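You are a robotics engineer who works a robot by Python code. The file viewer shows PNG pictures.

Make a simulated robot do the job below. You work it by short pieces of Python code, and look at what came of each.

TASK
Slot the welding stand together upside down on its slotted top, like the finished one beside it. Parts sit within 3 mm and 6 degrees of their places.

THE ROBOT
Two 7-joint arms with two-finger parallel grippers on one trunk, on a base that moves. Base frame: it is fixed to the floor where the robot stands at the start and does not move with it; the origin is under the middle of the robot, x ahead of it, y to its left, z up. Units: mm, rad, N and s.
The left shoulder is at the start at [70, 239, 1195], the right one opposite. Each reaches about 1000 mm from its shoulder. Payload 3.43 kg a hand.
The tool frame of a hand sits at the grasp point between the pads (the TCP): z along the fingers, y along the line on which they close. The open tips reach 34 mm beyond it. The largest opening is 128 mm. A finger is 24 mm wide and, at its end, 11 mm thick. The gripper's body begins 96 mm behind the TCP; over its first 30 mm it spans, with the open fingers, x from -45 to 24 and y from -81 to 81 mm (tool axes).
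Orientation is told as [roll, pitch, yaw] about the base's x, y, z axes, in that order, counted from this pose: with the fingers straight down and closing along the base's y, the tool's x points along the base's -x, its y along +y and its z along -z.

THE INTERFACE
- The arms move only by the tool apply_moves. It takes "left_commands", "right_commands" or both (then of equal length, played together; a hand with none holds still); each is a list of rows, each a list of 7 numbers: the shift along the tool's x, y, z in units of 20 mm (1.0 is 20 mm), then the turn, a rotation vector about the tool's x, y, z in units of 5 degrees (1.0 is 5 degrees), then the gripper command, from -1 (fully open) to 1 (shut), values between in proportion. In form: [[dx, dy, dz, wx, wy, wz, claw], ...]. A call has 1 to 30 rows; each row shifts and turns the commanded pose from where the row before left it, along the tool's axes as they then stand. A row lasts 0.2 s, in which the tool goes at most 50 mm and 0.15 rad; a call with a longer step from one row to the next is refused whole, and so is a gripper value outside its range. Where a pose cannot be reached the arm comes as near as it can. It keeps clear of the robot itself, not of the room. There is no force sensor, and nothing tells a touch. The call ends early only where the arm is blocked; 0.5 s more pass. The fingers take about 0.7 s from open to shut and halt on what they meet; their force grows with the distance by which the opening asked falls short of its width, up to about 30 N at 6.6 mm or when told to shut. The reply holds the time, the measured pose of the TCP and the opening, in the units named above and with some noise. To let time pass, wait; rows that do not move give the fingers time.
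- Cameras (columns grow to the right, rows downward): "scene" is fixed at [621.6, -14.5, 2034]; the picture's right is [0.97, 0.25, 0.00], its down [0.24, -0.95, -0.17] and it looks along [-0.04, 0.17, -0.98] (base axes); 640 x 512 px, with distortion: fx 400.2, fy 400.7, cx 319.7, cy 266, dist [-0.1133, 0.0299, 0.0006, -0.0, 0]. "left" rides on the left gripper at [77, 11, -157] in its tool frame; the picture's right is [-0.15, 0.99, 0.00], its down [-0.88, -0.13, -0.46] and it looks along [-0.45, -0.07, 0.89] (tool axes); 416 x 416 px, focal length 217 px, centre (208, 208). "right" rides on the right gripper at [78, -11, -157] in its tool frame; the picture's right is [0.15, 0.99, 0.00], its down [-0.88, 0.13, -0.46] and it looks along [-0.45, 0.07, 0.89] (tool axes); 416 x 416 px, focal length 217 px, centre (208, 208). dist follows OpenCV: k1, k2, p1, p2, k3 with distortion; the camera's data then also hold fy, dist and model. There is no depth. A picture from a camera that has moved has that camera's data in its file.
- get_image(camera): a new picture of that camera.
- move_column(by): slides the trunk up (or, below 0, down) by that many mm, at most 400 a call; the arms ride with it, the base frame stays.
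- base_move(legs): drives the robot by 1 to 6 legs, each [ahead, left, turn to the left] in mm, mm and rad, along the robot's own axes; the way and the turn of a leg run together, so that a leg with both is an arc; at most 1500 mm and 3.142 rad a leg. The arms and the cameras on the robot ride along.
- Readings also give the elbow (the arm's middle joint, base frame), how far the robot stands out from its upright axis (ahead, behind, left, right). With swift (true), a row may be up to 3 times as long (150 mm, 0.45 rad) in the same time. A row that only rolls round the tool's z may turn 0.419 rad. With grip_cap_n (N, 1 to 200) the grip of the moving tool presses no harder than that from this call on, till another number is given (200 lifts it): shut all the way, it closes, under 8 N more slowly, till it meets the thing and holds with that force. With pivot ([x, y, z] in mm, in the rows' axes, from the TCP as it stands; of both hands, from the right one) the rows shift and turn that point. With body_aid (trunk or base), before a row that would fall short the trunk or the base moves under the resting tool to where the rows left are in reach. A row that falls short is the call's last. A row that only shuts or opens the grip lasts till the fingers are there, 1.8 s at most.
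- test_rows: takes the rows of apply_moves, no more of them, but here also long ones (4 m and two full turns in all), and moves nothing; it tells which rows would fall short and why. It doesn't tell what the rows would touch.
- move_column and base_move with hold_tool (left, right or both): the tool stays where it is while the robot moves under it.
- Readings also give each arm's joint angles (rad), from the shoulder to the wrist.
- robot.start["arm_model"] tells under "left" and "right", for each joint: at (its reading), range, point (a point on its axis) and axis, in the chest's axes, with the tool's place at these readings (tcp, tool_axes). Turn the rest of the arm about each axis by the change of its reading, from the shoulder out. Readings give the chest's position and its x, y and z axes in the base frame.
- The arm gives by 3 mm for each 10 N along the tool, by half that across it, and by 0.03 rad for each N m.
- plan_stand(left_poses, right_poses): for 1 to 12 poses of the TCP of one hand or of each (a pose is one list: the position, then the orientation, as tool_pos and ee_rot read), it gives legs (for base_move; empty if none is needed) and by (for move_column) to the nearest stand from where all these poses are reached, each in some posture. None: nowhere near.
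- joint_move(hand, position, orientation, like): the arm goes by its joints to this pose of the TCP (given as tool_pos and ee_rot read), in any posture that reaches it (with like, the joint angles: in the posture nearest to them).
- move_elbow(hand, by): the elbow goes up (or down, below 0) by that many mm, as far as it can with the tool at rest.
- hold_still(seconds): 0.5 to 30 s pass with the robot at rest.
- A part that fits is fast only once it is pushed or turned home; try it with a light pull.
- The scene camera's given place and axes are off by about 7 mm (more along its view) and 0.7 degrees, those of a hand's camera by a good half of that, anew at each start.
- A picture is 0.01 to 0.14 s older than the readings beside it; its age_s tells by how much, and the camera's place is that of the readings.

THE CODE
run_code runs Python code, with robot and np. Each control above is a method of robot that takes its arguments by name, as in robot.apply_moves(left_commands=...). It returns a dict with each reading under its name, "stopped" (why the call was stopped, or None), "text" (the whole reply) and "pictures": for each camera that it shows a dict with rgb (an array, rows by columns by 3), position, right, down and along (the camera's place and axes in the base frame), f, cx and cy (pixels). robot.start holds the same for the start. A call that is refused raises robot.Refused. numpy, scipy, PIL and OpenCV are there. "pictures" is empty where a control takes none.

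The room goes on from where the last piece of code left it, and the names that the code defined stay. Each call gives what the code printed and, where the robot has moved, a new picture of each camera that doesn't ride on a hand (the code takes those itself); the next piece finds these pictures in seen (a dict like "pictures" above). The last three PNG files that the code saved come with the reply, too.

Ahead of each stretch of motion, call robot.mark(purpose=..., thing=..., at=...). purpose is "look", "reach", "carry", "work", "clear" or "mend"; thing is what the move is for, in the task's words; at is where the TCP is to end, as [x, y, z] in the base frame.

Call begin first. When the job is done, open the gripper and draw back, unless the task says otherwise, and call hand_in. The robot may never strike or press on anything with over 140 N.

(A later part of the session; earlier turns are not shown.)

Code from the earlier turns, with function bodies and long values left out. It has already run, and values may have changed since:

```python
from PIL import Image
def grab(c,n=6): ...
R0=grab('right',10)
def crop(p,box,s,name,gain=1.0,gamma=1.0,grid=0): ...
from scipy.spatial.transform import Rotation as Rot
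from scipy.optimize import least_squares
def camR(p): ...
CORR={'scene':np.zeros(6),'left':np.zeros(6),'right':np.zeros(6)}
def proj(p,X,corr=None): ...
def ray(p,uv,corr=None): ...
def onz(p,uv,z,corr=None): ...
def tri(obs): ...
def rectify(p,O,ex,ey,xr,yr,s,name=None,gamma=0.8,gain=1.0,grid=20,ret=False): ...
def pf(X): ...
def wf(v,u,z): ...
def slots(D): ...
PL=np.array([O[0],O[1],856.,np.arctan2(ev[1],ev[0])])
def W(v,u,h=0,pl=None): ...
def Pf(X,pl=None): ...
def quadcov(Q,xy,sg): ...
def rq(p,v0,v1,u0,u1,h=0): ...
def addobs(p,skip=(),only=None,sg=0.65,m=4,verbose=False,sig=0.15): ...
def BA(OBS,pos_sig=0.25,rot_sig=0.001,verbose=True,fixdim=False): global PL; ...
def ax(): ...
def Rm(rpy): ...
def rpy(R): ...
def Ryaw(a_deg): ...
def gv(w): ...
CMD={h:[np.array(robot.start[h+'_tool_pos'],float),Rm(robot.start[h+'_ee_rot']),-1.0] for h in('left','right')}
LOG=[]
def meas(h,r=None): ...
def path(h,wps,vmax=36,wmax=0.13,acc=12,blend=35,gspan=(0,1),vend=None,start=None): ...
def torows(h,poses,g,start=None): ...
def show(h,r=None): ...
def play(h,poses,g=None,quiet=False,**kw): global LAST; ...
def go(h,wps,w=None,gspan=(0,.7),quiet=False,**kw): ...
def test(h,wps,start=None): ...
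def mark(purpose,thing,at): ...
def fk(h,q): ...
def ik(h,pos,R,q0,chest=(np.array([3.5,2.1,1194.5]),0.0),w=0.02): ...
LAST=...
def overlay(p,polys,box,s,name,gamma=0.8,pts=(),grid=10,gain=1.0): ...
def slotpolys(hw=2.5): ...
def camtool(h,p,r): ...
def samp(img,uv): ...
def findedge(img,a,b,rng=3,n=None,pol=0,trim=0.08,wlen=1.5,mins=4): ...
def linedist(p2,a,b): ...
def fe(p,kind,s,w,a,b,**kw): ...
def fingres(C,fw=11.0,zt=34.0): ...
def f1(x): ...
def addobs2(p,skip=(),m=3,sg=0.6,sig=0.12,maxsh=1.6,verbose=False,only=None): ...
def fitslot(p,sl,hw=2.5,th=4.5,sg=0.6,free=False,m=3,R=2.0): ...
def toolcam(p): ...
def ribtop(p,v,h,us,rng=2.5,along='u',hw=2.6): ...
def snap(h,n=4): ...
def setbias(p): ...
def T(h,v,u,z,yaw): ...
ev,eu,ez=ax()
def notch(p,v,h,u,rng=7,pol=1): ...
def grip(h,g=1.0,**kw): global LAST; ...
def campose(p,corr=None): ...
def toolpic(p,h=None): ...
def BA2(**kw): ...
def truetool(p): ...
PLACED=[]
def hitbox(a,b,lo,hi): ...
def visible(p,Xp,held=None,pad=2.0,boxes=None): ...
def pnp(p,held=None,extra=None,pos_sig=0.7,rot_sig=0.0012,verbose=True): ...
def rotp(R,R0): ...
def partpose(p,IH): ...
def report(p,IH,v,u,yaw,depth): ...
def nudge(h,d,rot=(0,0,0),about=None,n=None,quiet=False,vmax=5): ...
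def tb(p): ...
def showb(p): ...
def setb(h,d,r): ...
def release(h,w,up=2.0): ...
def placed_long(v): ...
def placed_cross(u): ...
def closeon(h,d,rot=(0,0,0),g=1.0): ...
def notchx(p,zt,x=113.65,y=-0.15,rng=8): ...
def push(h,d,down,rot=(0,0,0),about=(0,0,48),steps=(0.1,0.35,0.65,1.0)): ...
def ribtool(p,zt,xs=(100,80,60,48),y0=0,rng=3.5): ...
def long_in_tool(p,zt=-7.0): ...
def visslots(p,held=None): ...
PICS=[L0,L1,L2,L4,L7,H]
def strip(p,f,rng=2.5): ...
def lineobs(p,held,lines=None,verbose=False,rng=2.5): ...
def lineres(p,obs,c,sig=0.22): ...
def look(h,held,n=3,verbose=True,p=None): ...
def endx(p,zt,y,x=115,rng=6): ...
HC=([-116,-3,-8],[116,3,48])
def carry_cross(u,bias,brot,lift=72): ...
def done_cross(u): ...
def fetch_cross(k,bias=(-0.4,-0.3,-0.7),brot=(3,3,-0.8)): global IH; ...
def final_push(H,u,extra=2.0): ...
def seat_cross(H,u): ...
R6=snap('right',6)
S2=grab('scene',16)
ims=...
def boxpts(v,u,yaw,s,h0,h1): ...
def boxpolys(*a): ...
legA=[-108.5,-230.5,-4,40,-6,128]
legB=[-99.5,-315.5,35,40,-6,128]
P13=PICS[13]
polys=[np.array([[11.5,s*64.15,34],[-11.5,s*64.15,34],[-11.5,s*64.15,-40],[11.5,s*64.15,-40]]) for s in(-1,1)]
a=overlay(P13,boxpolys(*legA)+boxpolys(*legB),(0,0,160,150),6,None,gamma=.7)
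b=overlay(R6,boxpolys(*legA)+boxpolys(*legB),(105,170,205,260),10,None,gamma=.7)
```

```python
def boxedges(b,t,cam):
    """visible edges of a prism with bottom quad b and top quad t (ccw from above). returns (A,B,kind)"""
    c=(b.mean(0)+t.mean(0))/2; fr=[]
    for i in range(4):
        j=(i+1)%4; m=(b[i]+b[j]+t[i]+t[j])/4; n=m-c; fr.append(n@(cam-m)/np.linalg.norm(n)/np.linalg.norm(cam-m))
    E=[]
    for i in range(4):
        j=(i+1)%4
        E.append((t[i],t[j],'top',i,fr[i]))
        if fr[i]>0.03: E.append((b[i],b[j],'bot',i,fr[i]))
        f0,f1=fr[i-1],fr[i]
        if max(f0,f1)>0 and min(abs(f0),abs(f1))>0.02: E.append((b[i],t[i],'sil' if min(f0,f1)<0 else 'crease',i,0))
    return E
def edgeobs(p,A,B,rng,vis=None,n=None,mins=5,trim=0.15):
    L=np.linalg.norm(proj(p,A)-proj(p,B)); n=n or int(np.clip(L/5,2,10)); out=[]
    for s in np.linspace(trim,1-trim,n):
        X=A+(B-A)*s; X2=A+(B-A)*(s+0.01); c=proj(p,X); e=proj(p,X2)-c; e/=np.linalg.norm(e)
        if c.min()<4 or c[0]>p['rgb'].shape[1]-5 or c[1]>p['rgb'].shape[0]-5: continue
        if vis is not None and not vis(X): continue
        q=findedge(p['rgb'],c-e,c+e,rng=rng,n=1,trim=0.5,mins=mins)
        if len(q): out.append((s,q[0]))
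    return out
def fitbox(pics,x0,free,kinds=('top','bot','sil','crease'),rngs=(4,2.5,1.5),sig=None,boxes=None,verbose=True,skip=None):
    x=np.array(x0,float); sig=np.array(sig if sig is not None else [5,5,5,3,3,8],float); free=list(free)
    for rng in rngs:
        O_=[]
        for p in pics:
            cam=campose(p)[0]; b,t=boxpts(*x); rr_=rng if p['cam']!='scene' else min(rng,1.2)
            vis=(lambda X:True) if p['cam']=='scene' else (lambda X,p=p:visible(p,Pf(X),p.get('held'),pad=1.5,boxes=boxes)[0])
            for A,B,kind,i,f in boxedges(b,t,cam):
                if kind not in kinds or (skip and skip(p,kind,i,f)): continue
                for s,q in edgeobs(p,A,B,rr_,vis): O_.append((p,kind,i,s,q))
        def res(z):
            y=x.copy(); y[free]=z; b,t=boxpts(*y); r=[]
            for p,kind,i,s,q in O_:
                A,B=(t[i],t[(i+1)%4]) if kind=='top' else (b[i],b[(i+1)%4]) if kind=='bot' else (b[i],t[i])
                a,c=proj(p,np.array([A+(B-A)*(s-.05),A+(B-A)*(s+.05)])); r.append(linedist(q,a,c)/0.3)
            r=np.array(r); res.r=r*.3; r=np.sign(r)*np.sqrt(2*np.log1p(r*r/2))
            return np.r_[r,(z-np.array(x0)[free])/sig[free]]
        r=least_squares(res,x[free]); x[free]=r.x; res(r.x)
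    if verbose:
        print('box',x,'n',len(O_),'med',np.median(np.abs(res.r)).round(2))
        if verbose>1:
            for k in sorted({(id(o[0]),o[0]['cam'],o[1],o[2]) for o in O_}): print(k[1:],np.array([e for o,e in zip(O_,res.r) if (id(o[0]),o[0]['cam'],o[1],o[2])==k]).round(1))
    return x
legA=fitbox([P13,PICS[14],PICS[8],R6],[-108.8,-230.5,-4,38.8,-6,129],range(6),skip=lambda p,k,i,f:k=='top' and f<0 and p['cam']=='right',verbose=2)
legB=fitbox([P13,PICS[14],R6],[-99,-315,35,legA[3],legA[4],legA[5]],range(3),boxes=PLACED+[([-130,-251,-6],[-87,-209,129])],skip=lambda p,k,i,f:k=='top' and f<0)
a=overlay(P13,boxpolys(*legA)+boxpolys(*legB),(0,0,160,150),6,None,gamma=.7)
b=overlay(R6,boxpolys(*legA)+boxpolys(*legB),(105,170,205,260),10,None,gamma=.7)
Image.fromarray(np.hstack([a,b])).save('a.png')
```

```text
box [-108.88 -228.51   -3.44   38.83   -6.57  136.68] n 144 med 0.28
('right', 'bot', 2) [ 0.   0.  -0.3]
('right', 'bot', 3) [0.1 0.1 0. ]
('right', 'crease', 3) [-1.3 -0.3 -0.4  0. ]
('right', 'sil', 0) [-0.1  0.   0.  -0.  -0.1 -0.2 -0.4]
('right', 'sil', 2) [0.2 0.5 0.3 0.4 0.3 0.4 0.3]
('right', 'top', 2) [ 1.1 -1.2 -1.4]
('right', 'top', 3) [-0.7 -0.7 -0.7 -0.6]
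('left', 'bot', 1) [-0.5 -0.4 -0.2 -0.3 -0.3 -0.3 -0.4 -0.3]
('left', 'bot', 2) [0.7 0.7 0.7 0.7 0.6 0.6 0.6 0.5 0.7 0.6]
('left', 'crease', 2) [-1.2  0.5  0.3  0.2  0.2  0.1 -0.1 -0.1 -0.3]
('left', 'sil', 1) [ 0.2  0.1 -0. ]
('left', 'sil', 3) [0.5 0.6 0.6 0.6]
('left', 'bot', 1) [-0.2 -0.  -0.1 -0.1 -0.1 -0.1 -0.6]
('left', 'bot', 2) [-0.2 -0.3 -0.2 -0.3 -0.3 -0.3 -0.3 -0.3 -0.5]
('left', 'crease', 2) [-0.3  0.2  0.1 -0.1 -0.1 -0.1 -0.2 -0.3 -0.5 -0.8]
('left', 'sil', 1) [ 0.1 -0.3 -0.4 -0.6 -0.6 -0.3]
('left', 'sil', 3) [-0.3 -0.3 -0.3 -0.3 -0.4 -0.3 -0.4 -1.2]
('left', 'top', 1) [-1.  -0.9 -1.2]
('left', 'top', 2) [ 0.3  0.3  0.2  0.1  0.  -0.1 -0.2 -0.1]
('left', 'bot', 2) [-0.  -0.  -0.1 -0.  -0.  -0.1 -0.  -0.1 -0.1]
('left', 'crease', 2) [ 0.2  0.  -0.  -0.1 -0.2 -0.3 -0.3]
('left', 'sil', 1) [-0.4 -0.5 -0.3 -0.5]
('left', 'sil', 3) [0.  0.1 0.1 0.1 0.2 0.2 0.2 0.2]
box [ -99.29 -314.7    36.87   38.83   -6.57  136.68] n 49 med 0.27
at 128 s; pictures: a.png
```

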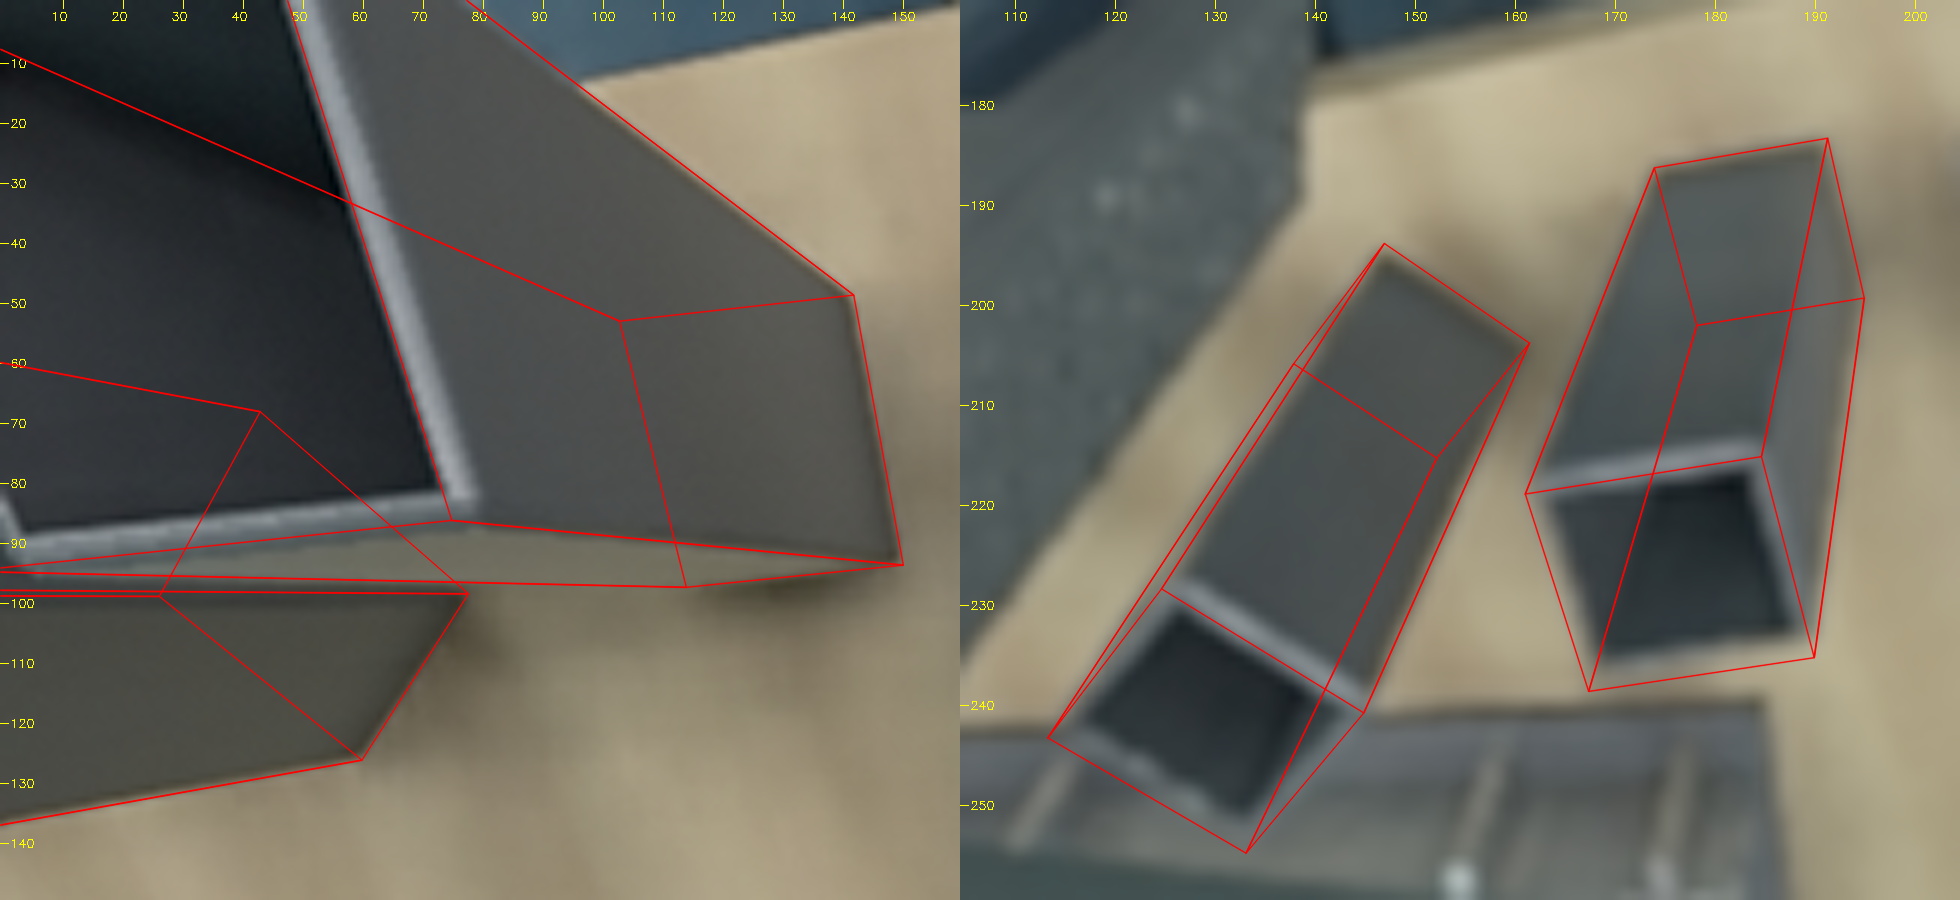

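```python
pk=[(P13,1,2,(79,86.8)),(P13,1,1,(5.5,95.5)),(P13,0,2,(149,92.7)),(P13,0,3,(140.5,49)),(R6,1,0,(162,217.2)),(R6,1,3,(185,212.8)),(R6,1,2,(189.5,232.8)),(R6,1,1,(167.5,236.3)),(R6,0,0,(173.5,186.2)),(R6,0,3,(190.7,183.8))]
def f(x):
    b=boxpts(*x); return np.r_[np.concatenate([proj(p,b[k][i])-uv for p,k,i,uv in pk]),(x[4]+6)/1.0]
r=least_squares(f,[-108.8,-230,-4,38.8,-6,130]); print(r.x,r.fun.round(1)); legA=r.x
legB=fitbox([P13,PICS[14],R6],[-99,-315,36,legA[3],legA[4],legA[5]],range(3),kinds=('bot','sil'),boxes=PLACED+[([-130,-251,-6],[-87,-209,131])])
a=overlay(P13,boxpolys(*legA)+boxpolys(*legB),(0,0,160,150),6,None,gamma=.7)
b=overlay(R6,boxpolys(*legA)+boxpolys(*legB),(105,170,205,260),10,None,gamma=.7)
Image.fromarray(np.hstack([a,b])).save('a.png')
q=np.array(LAST['right_joint angles'])
for v,u,h,a in [(-109,-229,105,-3.5),(-77,-137,170,0),(-77,-137,110,0),(-99,-315,105,36),(-99,-315,105,-54),(-77,137,170,0),(-77,137,110,0),(-77,137,110,90),(-93,-430,30,-4),(-85,-531,30,27),(-77,137,190,0)]:
    q_,e,el=ik('right',W(v,u,h),Ryaw(a),q); print((v,u,h,a),q_,round(e,1),el)
```

```text
[-108.77 -229.51   -3.     38.13   -6.12  129.91] [ 0.8 -0.3 -0.3 -0.5 -0.2  0.7 -0.3  0.2 -0.5  0.1 -0.8  0.7  0.   0.1  0.3  0.1  0.1  0.5 -0.1 -0.1 -0.1]
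box [ -99.11 -313.79   38.16   38.13   -6.12  129.91] n 27 med 0.14
(-109, -229, 105, -3.5) [ 2.05  0.19 -2.14  2.01 -1.28  0.98 -1.88] 0.0 [ 456.16 -293.79 1375.31]
(-77, -137, 170, 0) [ 2.1   0.02 -1.99  1.82 -1.1   1.1  -1.96] 0.0 [ 447.35 -218.34 1399.15]
(-77, -137, 110, 0) [ 2.02 -0.02 -2.07  1.83 -1.19  1.01 -1.91] 0.0 [ 461.05 -203.92 1369.24]
(-99, -315, 105, 36) [ 2.    0.39 -2.13  1.98 -1.33  1.08 -2.73] 0.0 [ 447.43 -376.56 1347.93]
(-99, -315, 105, -54) [ 2.1   0.32 -2.28  1.98 -1.23  0.93 -1.22] 0.0 [ 438.17 -349.7  1387.06]
(-77, 137, 170, 0) [ 1.77 -0.4  -1.57  1.45 -1.38  1.43 -1.68] 41.7 [ 443.9   -42.46 1272.  ]
(-77, 137, 110, 0) [ 1.58 -0.4  -1.57  1.46 -1.57  1.48 -1.66] 42.6 [ 451.74  -42.31 1199.29]
(-77, 137, 110, 90) [ 1.63 -0.4  -1.61  1.58 -1.61  1.43 -3.  ] 63.1 [ 451.2   -42.36 1215.86]
(-93, -430, 30, -4) [ 1.93  0.52 -2.33  1.88 -1.4   0.95 -2.28] 0.0 [ 435.96 -433.07 1310.25]
(-85, -531, 30, 27) [ 1.68  0.77 -1.95  1.75 -1.57  1.27 -3.  ] 12.7 [ 397.57 -516.77 1219.56]
(-77, 137, 190, 0) [ 1.83 -0.4  -1.57  1.44 -1.32  1.42 -1.7 ] 41.1 [ 438.44  -42.5  1294.9 ]
at 128 s; pictures: a.png
```

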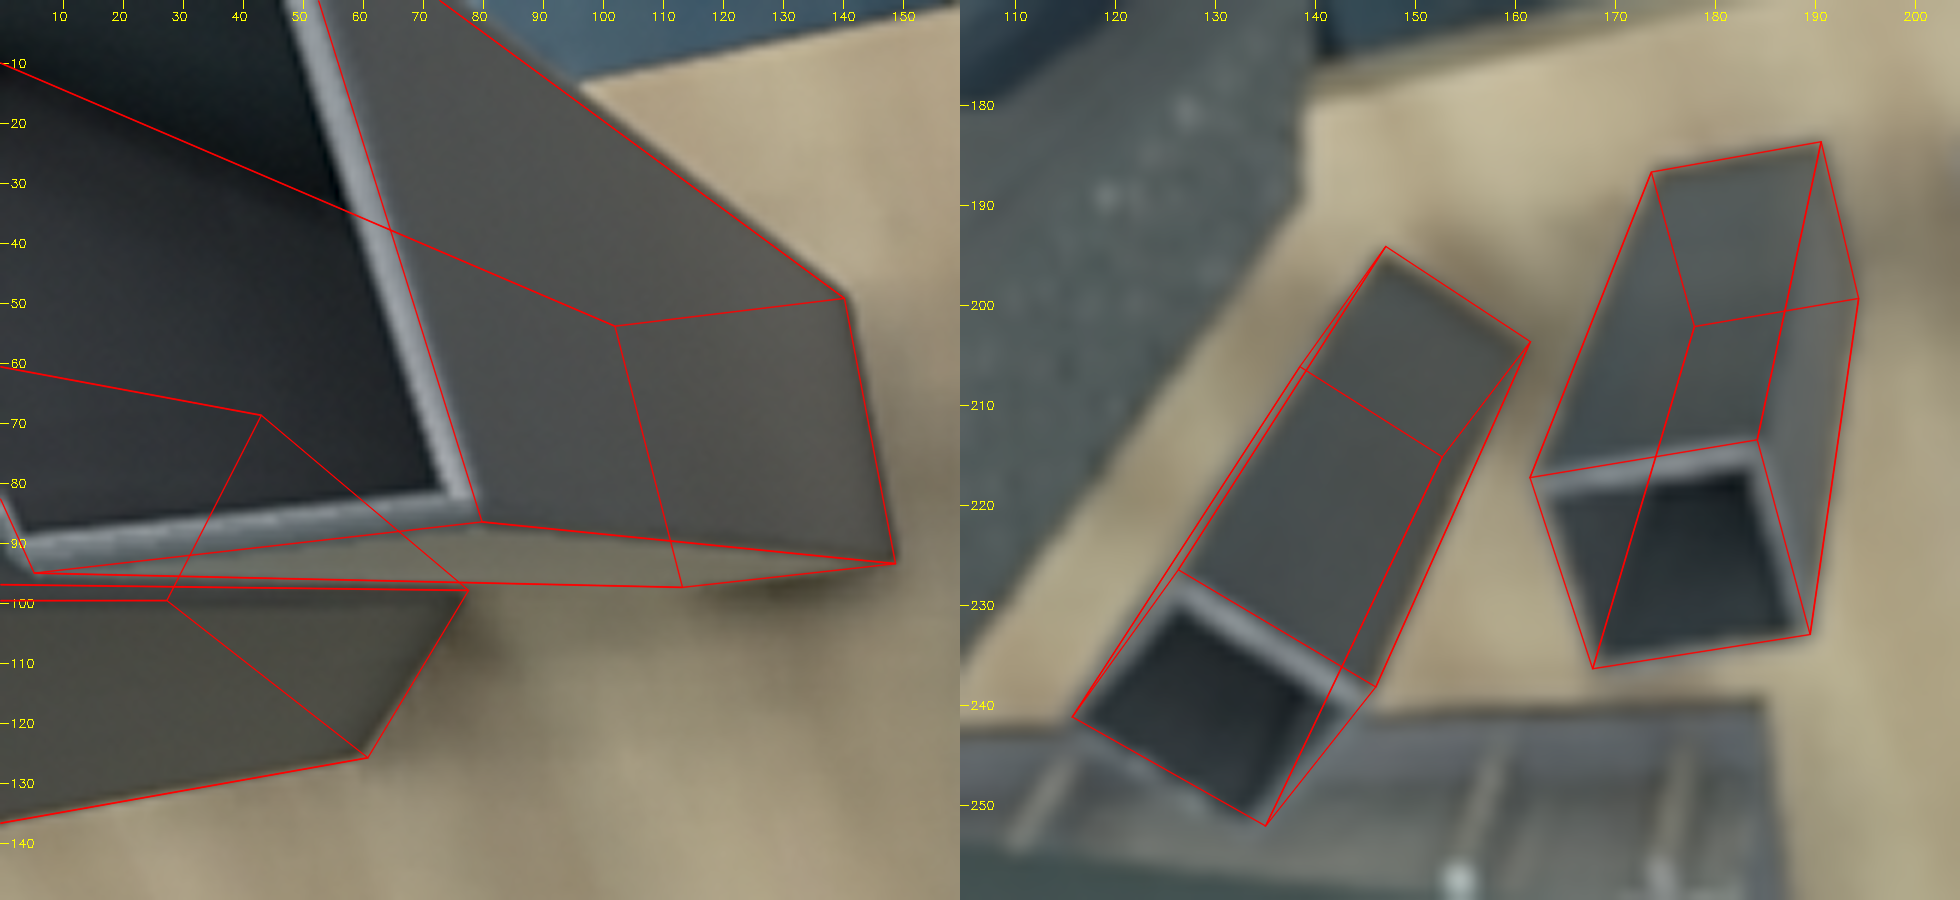

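```python
q=np.array(LAST['right_joint angles'])
for v,u,h,a in [(77,-137,110,0),(77,-137,200,0),(77,-137,110,-90),(77,-137,200,-90),(-77,-137,200,-90),(-85,-531,20,-63),(-93,-430,20,-94)]:
    q_,e,el=ik('right',W(v,u,h),Ryaw(a),q); print((v,u,h,a),q_,round(e,1),el)
print(Pf([-1.7,-2.3,0]))
q=np.array(LAST['left_joint angles'])
for dx,dy,th in ((231,-214,0),(215,-170,-0.1),(240,-150,-0.15)):
  print(dx,dy,th,Pf([dx,dy,0]))
  for v,u,h,a in [(361,-45,105,19),(413,-226,105,-4),(407,-405,20,2),(281,-183,20,-23),(-77,137,110,0),(-77,137,200,0),(77,137,110,0)]:
    q_,e,el=ik('left',W(v,u,h),Ryaw(a),q,chest=(np.array([dx+3.5,dy+2,1194.5]),th)); print('  ',(v,u,h,a),q_,round(e,1))
rectify(S2,W(0,0,-854+100),ev,eu,(-1300,700),(-1300,500),0.55,'a.png',grid=100,gamma=.6);
rectify(R6,W(0,0,-854+50),ev,eu,(-1000,700),(-1300,500),0.55,'b.png',grid=100,gamma=.6);
```

```text
(77, -137, 110, 0) [ 1.86 -0.16 -2.05  1.19 -1.08  1.22 -2.33] 0.0 [ 474.96 -142.17 1300.45]
(77, -137, 200, 0) [ 1.97 -0.15 -1.97  1.15 -1.01  1.35 -2.37] 0.0 [ 461.2  -146.85 1346.4 ]
(77, -137, 110, -90) [ 1.96 -0.23 -2.24  1.19 -0.85  1.1  -0.86] 0.0 [ 457.67 -118.06 1334.66]
(77, -137, 200, -90) [ 2.08 -0.21 -2.18  1.15 -0.78  1.23 -0.9 ] 0.0 [ 439.89 -125.08 1380.98]
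(-77, -137, 200, -90) [ 2.38 -0.11 -2.25  1.8  -0.69  0.87 -0.69] 0.0 [ 376.32 -167.12 1487.12]
(-85, -531, 20, -63) [ 1.92  0.64 -2.38  1.71 -1.33  0.96 -1.55] 0.0 [ 414.42 -476.05 1295.62]
(-93, -430, 20, -94) [ 1.97  0.47 -2.43  1.87 -1.35  0.86 -0.72] 0.0 [ 440.43 -413.95 1325.42]
[-555.3   -41.32 -853.99]
231 -214 0 [-419.03 -324.86 -853.99]
   (361, -45, 105, 19) [ 1.33  1.1  -1.21  1.39  1.44 -1.7   0.98] 0.0
   (413, -226, 105, -4) [ 1.43  0.72 -1.28  1.12  1.39 -1.7   0.69] 0.0
   (407, -405, 20, 2) [ 1.37  0.34 -1.34  0.8   1.33 -1.56  0.86] 0.0
   (281, -183, 20, -23) [ 1.22  1.   -1.3   1.71  1.39 -1.57  0.67] 0.0
   (-77, 137, 110, 0) [ 1.41  2.31 -1.51  2.47  1.59 -1.45  0.54] 0.0
   (-77, 137, 200, 0) [ 1.61  2.26 -1.24  2.43  1.84 -1.83  0.58] 0.0
   (77, 137, 110, 0) [ 1.33  1.94 -1.4   2.14  1.61 -1.47  0.59] 0.0
215 -170 -0.1 [-417.35 -278.07 -853.99]
   (361, -45, 105, 19) [ 1.3   1.2  -1.19  1.5   1.47 -1.69  1.09] 0.0
   (413, -226, 105, -4) [ 1.41  0.8  -1.27  1.21  1.4  -1.71  0.79] 0.0
   (407, -405, 20, 2) [ 1.36  0.41 -1.33  0.85  1.33 -1.56  0.94] 0.0
   (281, -183, 20, -23) [ 1.2   1.06 -1.29  1.77  1.39 -1.56  0.77] 0.0
   (-77, 137, 110, 0) [ 1.43  2.41 -1.53  2.51  1.62 -1.45  0.58] 17.3
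   (-77, 137, 200, 0) [ 1.64  2.36 -1.2   2.51  1.9  -1.86  0.68] 5.6
   (77, 137, 110, 0) [ 1.35  2.04 -1.44  2.25  1.61 -1.46  0.7 ] 0.0
240 -150 -0.15 [-386.67 -268.91 -853.99]
   (361, -45, 105, 19) [ 1.26  1.33 -1.19  1.66  1.51 -1.66  1.19] 0.0
   (413, -226, 105, -4) [ 1.37  0.92 -1.24  1.4   1.42 -1.72  0.92] 0.0
   (407, -405, 20, 2) [ 1.33  0.53 -1.32  1.09  1.33 -1.59  1.1 ] 0.0
   (281, -183, 20, -23) [ 1.17  1.15 -1.29  1.91  1.39 -1.54  0.88] 0.0
   (-77, 137, 110, 0) [ 1.98  2.57 -1.54  2.51  1.65 -2.01  0.51] 34.1
   (-77, 137, 200, 0) [ 1.67  2.51 -1.17  2.51  1.95 -1.9   0.6 ] 21.8
   (77, 137, 110, 0) [ 1.38  2.18 -1.48  2.34  1.6  -1.45  0.71] 0.0
at 128 s; pictures: a.png, b.png
```

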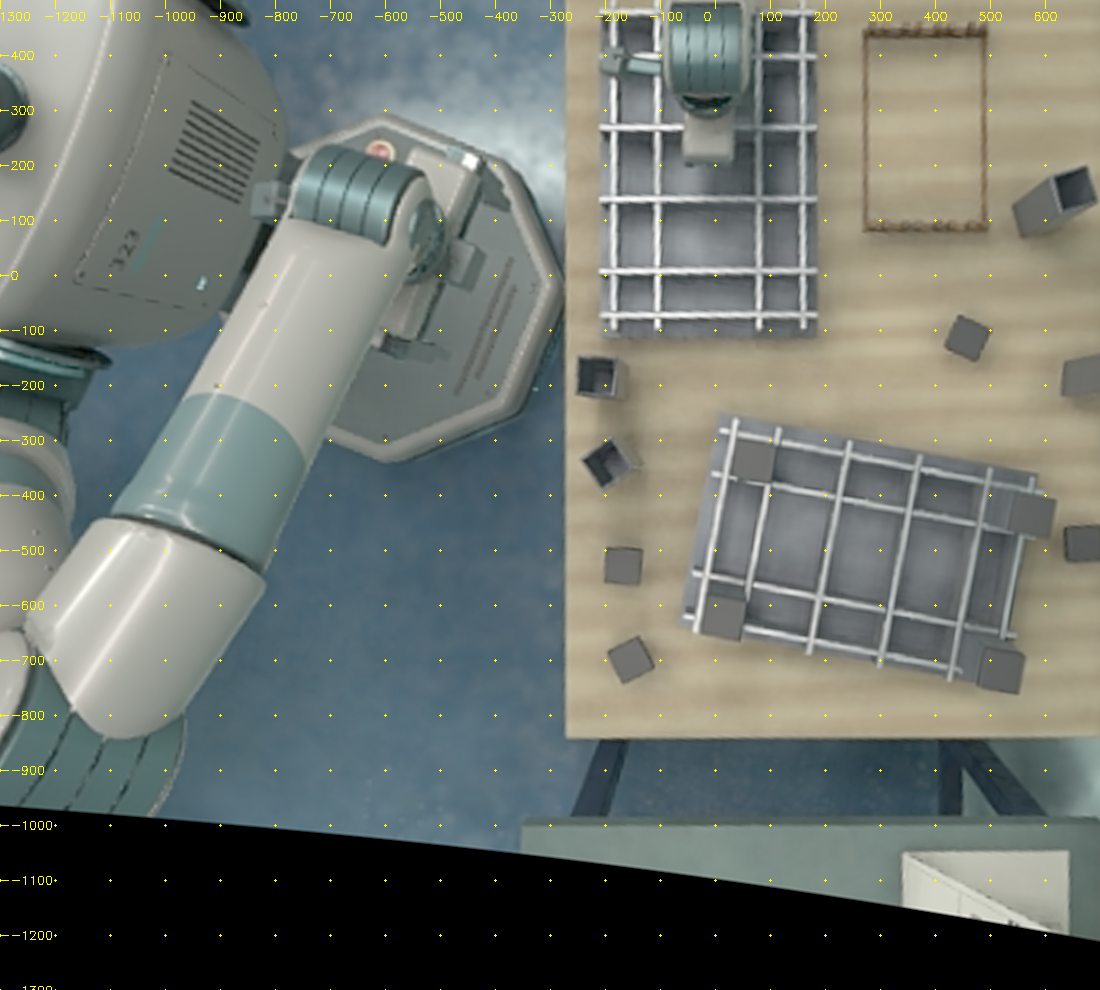

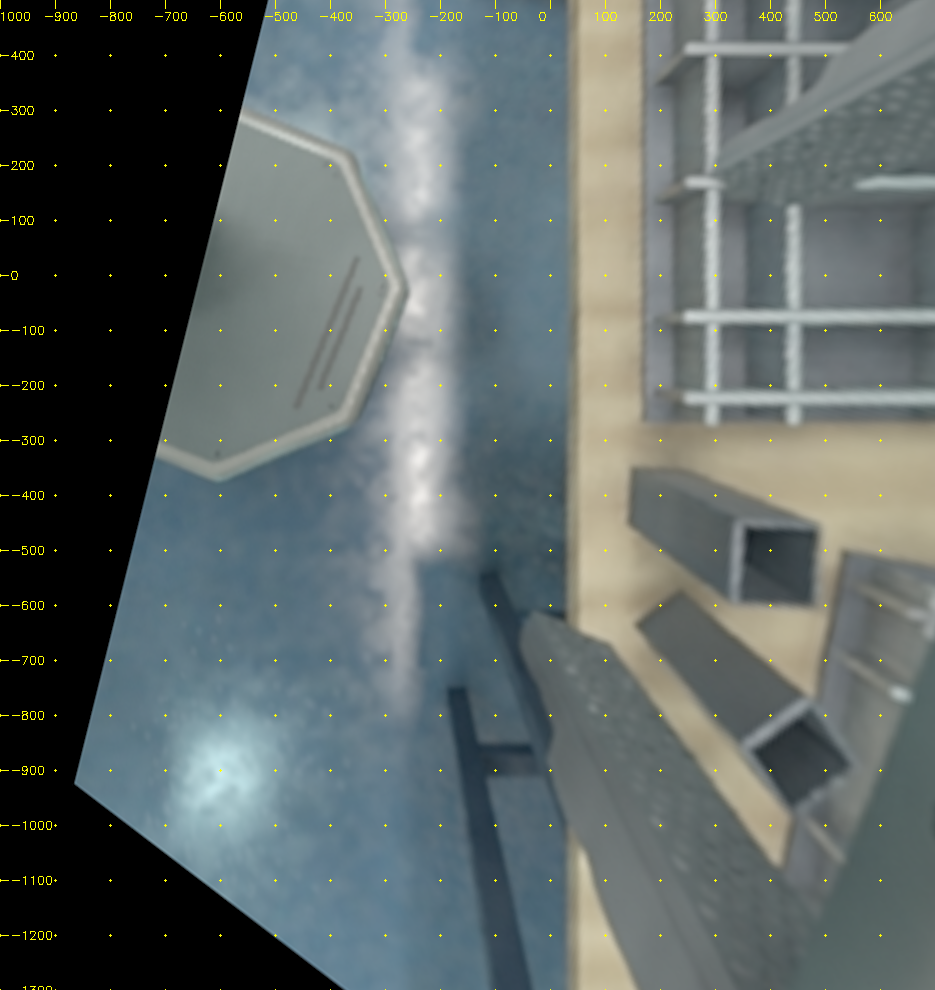

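```python
def play2(pl,gl,pr,gr):
    global LAST
    n=max(len(pl),len(pr)); pad=lambda x:list(x)+[x[-1]]*(n-len(x))
    gl=pad(np.broadcast_to(gl,(len(pl),))); gr=pad(np.broadcast_to(gr,(len(pr),))); pl=pad(pl); pr=pad(pr)
    r=robot.apply_moves(left_commands=torows('left',pl,gl),right_commands=torows('right',pr,gr)); LAST=r; LOG.append({k:v for k,v in r.items() if k!='pictures'})
    CMD['left']=[pl[-1][0].copy(),pl[-1][1].copy(),float(gl[-1])]; CMD['right']=[pr[-1][0].copy(),pr[-1][1].copy(),float(gr[-1])]
    show('left'); show('right')
    if r['stopped']: print(r['text']); raise RuntimeError('stopped')
def ramp(n,g0,g1,span):
    t=np.clip(((np.arange(n)+1)/n-span[0])/(span[1]-span[0]),0,1); return g0+(g1-g0)*t
done_cross(37.85)
c=CMD['left']
wl=[(c[0]+[0,0,75],c[1]),(W(240,295,215),Ryaw(19))]
setb('right',[0,0,-0.5],[0,0,0])
wr=[T('right',legA[0],legA[1],190,legA[2]),T('right',legA[0],legA[1],108,legA[2])]
test('left',wl); test('right',wr)
pl=path('left',wl,blend=35); pr=path('right',wr,blend=30,vend=8,vmax=26)
mark('reach','leg',W(legA[0],legA[1],108))
play2(pl,ramp(len(pl),CMD['left'][2],gv(58),(0.35,0.9)),pr,ramp(len(pr),-1,gv(58),(0,0.55)))
G=look('right',([-20,-20,-23],[20,20,115]),n=5); showb(G); GA=G
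overlay(G,boxpolys(*legA)+boxpolys(*legB)+slotpolys()[-1:],(0,0,416,300),3,'a.png',grid=20);
```

```text
every row is in reach
every row is in reach
left t=132.9 vuh=[240.79 297.76 214.71] rp=[-4.  3.] yaw=18.93 w=58.1 | meas-cmd [ 0.79  2.76 -0.29] rot(mrad) [-4.76  1.54 -1.22] stop=None
right t=132.9 vuh=[-110.22 -231.18  109.11] rp=[2. 0.] yaw=-3.01 w=58.0 | meas-cmd [-1.45 -1.68  0.61] rot(mrad) [ 2.   -0.11 -0.17] stop=None
pnp slots [] rms 0.54 dc [ 0.02 -1.2   0.79  0.48 -0.56  0.08]
lines [('u', -100.15, 2, -100.05), ('u', -53.95, 3, -54.01), ('v', -113.6, 2, -113.77), ('v', -37.9, 5, -37.72)]
true [-109.93 -232.05  107.87] bias [-1.16 -2.55 -0.63] [ 0.1  -0.09  0.79]
at 133 s; pictures: scene, a.png
```

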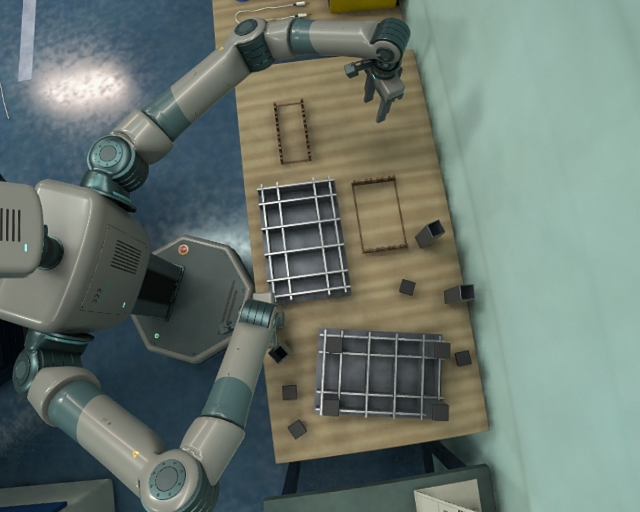

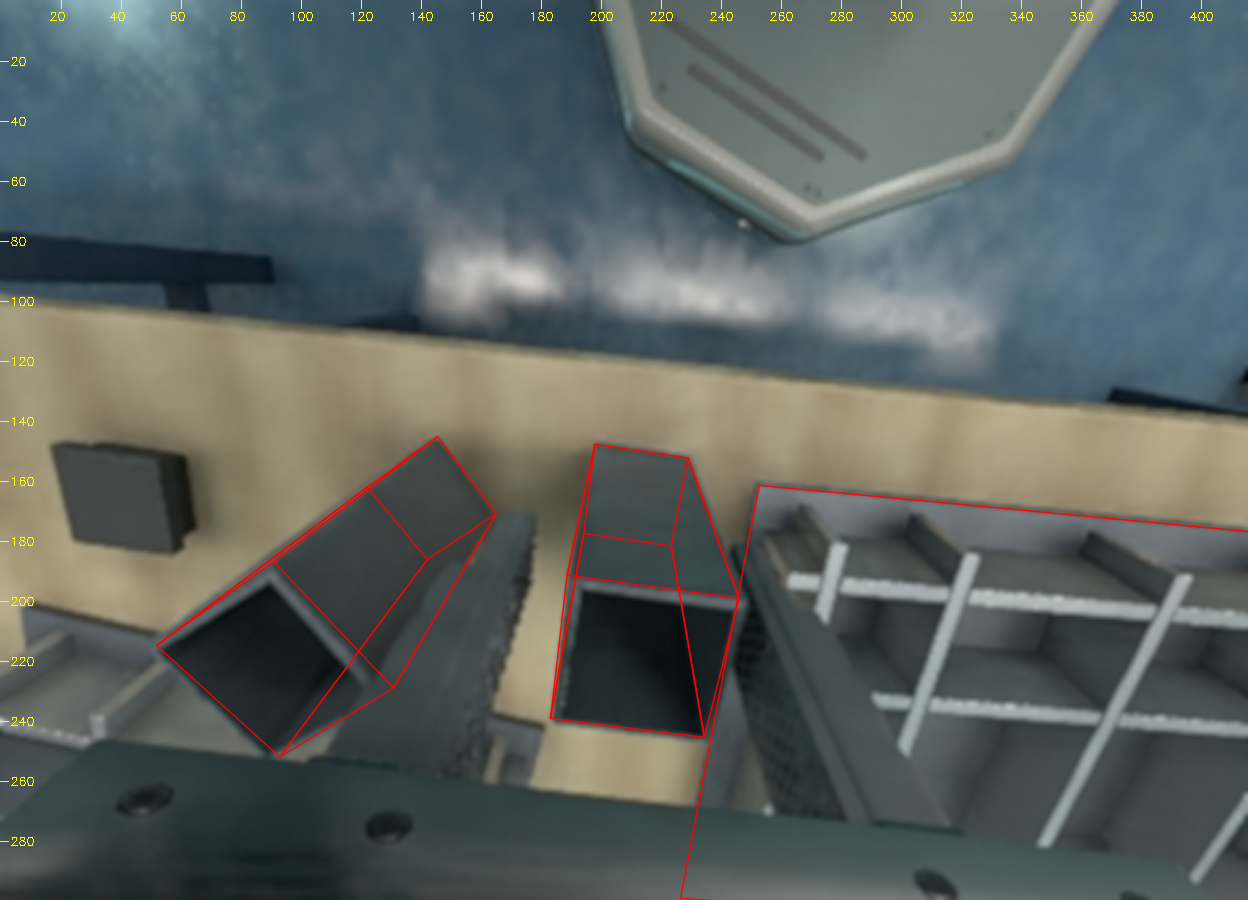

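```python
def legfit(p,x,verbose=1,boxes=None):
    return fitbox([p],x,range(3),kinds=('bot','sil'),rngs=(3,2,1.5),verbose=verbose,boxes=boxes)
x=legfit(G,legA,2); print(Pf(truetool(G)[0]))
t=Pf(truetool(G)[0]); yawt=np.degrees(rpy(truetool(G)[1])[2]-PL[3]); print(yawt)
closeon('right',[(x[0]-t[0])*.9,(x[1]-t[1])*.9,0],rot=[0,0,np.radians(x[2]-yawt)*1000*.8])
HLEG=([-20,-20,-23],[20,20,115])
G2=look('right',HLEG,n=5); showb(G2); x=legfit(G2,x,2)
def setIH(p,x):
    t,R=truetool(p); return [R.T@(W(x[0],x[1],x[5])-t),R.T@Ryaw(x[2])]
IH=setIH(G2,x); print(IH[0],Rot.from_matrix(IH[1]).as_rotvec()*1000)
overlay(G2,boxpolys(*x),(150,130,290,270),8,'a.png',grid=10,gamma=.7);
footE=[-93,-430,-4,38,10,20]
overlay(GA,boxpolys(*footE),(0,130,90,200),12,'b.png',grid=10,gamma=.7);
```

```text
box [-109.79 -229.19   -3.49   38.13   -6.12  129.91] n 18 med 0.05
('right', 'bot', 3) [ 0.   0.1 -0.   0.   0.  -0. ]
('right', 'sil', 0) [ 0.1 -0.2  0. ]
('right', 'sil', 3) [-0.1  0.   0.   0.  -0.   0.1  0.1  0.1 -1. ]
[-109.93 -232.05  107.87]
-2.959439393388511
right t=134.4 vuh=[-108.45 -229.2   109.41] rp=[0. 3.] yaw=-3.47 w=39.7 | meas-cmd [ 0.2  -2.28  0.91] rot(mrad) [ 0.18  2.99 -0.83] stop=None
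pnp slots [] rms 0.5 dc [-0.21 -0.69  0.96 -0.22 -0.59 -0.78]
lines [('u', -100.15, 2, -100.07), ('u', -53.95, 2, -54.02), ('v', -113.6, 3, -113.77), ('v', -37.9, 5, -37.71)]
true [-109.5  -229.64  109.37] bias [-0.85 -2.72  0.87] [-0.33  2.15 -1.11]
box [-109.93 -229.95   -2.99   38.13   -6.12  129.91] n 17 med 0.08
('right', 'bot', 3) [-0.2 -0.2 -0.1  0.1 -0.1  0.1]
('right', 'sil', 0) [-0.   0.3  0.2]
('right', 'sil', 3) [ 0.   0.1  0.1  0.   0.  -0.1 -0.3 -0.4]
[  0.45  -0.34 -20.53] [-0.45 -2.13 -8.73]
at 134 s; pictures: scene, a.png, b.png
```

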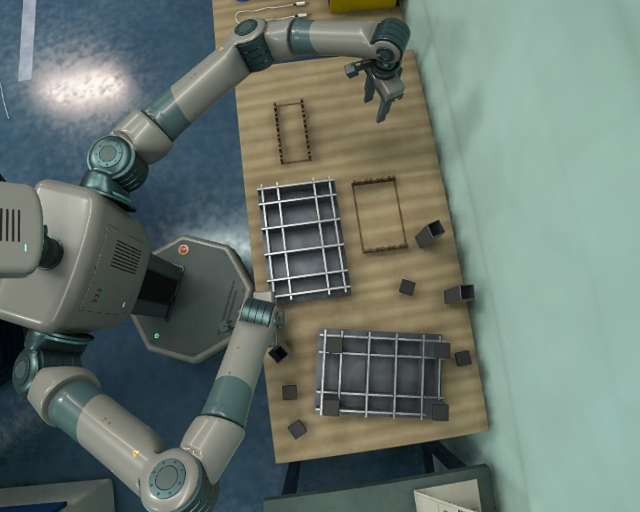

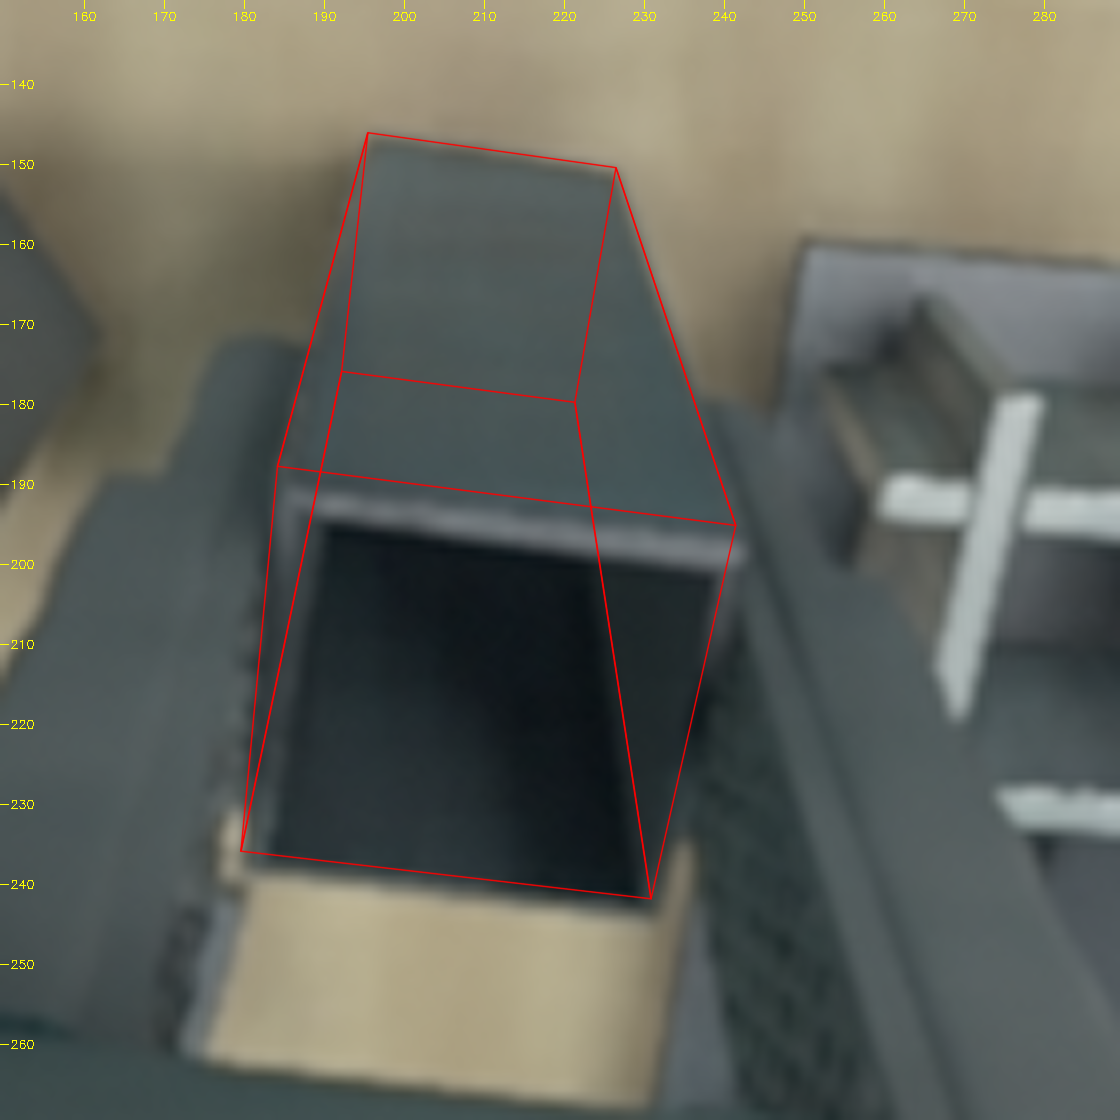

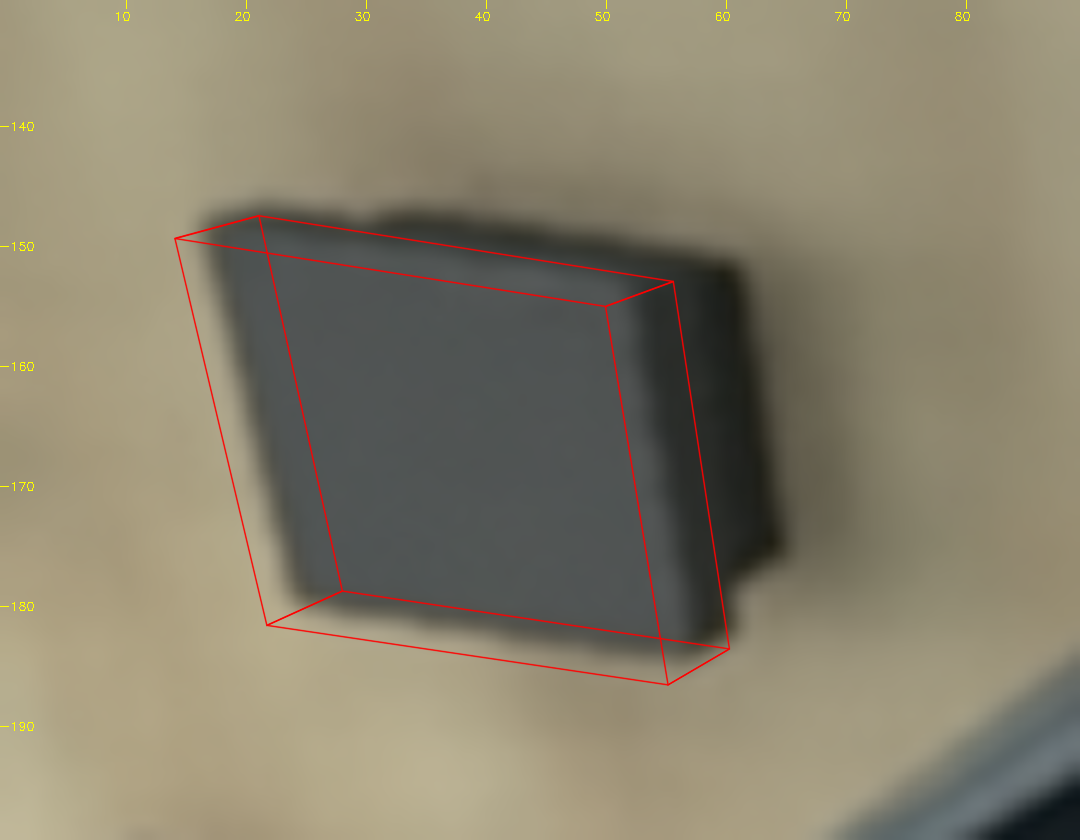

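```python
a=crop(PICS[14],(0,0,150,130),7,None,gamma=.7,grid=10); b=crop(P13,(30,0,160,130),7,None,gamma=.7,grid=10)
Image.fromarray(np.hstack([a,b])).save('a.png')
# silhouette edge of the leg: back-project on the plane of its +u face and report v against h
for p in (P13,PICS[14],PICS[8]):
    for i,nm in ((3,'v-'),(2,'v+')):
        b_,t_=boxpts(*legA); ob=edgeobs(p,b_[i],t_[i],3,n=22,trim=0.01,mins=3)
        if not ob: continue
        t0,d=ray(p,np.array([o[1] for o in ob])); n=np.cross(b_[3]-b_[2],[0,0,1]); X=Pf(t0+d*((b_[3]-t0)@n/(d@n))[:,None])
        print(nm,[(round(float(q[2])),round(float(q[0]),1)) for q in X])
```

```text
v- [(-8, -127.9), (-2, -128.1), (5, -128.2), (11, -128.1), (18, -128.1), (24, -128.2), (30, -128.1), (37, -128.1), (43, -128.2), (50, -128.2), (56, -128.1), (62, -128.2), (69, -128.1), (75, -128.2), (82, -128.1), (89, -127.6), (95, -127.7), (102, -127.8)]
v+ [(-5, -88.7), (2, -88.5), (8, -88.3), (14, -88.6), (21, -88.8), (29, -87.0), (36, -86.7), (53, -88.5), (59, -88.6), (65, -88.6), (72, -88.5), (78, -88.5), (84, -88.4), (91, -88.5), (97, -88.4), (104, -88.3), (110, -88.3), (116, -88.2), (123, -88.3), (129, -88.3)]
v- [(-9, -128.8), (-3, -128.8), (4, -128.8), (10, -128.8), (17, -128.8), (23, -128.7), (30, -128.8), (36, -128.7)]
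v+ [(-5, -89.0), (1, -89.1), (7, -89.2), (15, -87.6), (22, -87.4), (28, -87.2), (40, -88.7), (46, -88.8), (52, -88.8), (59, -88.7), (65, -88.6), (71, -88.8), (78, -88.6), (84, -88.6), (91, -88.5), (97, -88.5), (103, -88.5), (110, -88.6), (116, -88.4)]
v- [(-6, -127.8), (0, -127.9), (7, -127.8), (13, -127.8), (19, -127.9), (26, -127.9), (32, -127.9), (38, -127.9), (45, -127.9), (51, -128.0), (57, -127.9), (64, -127.9), (70, -128.0), (77, -127.9), (83, -127.9), (89, -127.9), (96, -127.9)]
v+ [(-5, -88.6), (2, -88.4), (9, -86.5), (14, -89.0), (20, -89.0), (28, -87.1), (34, -87.0), (40, -88.7), (46, -88.6), (52, -88.6), (59, -88.4), (65, -88.4), (72, -88.5), (78, -88.5), (84, -88.4), (91, -88.4), (97, -88.4), (103, -88.3), (110, -88.3), (116, -88.4), (122, -88.2)]
at 134 s; pictures: a.png
```

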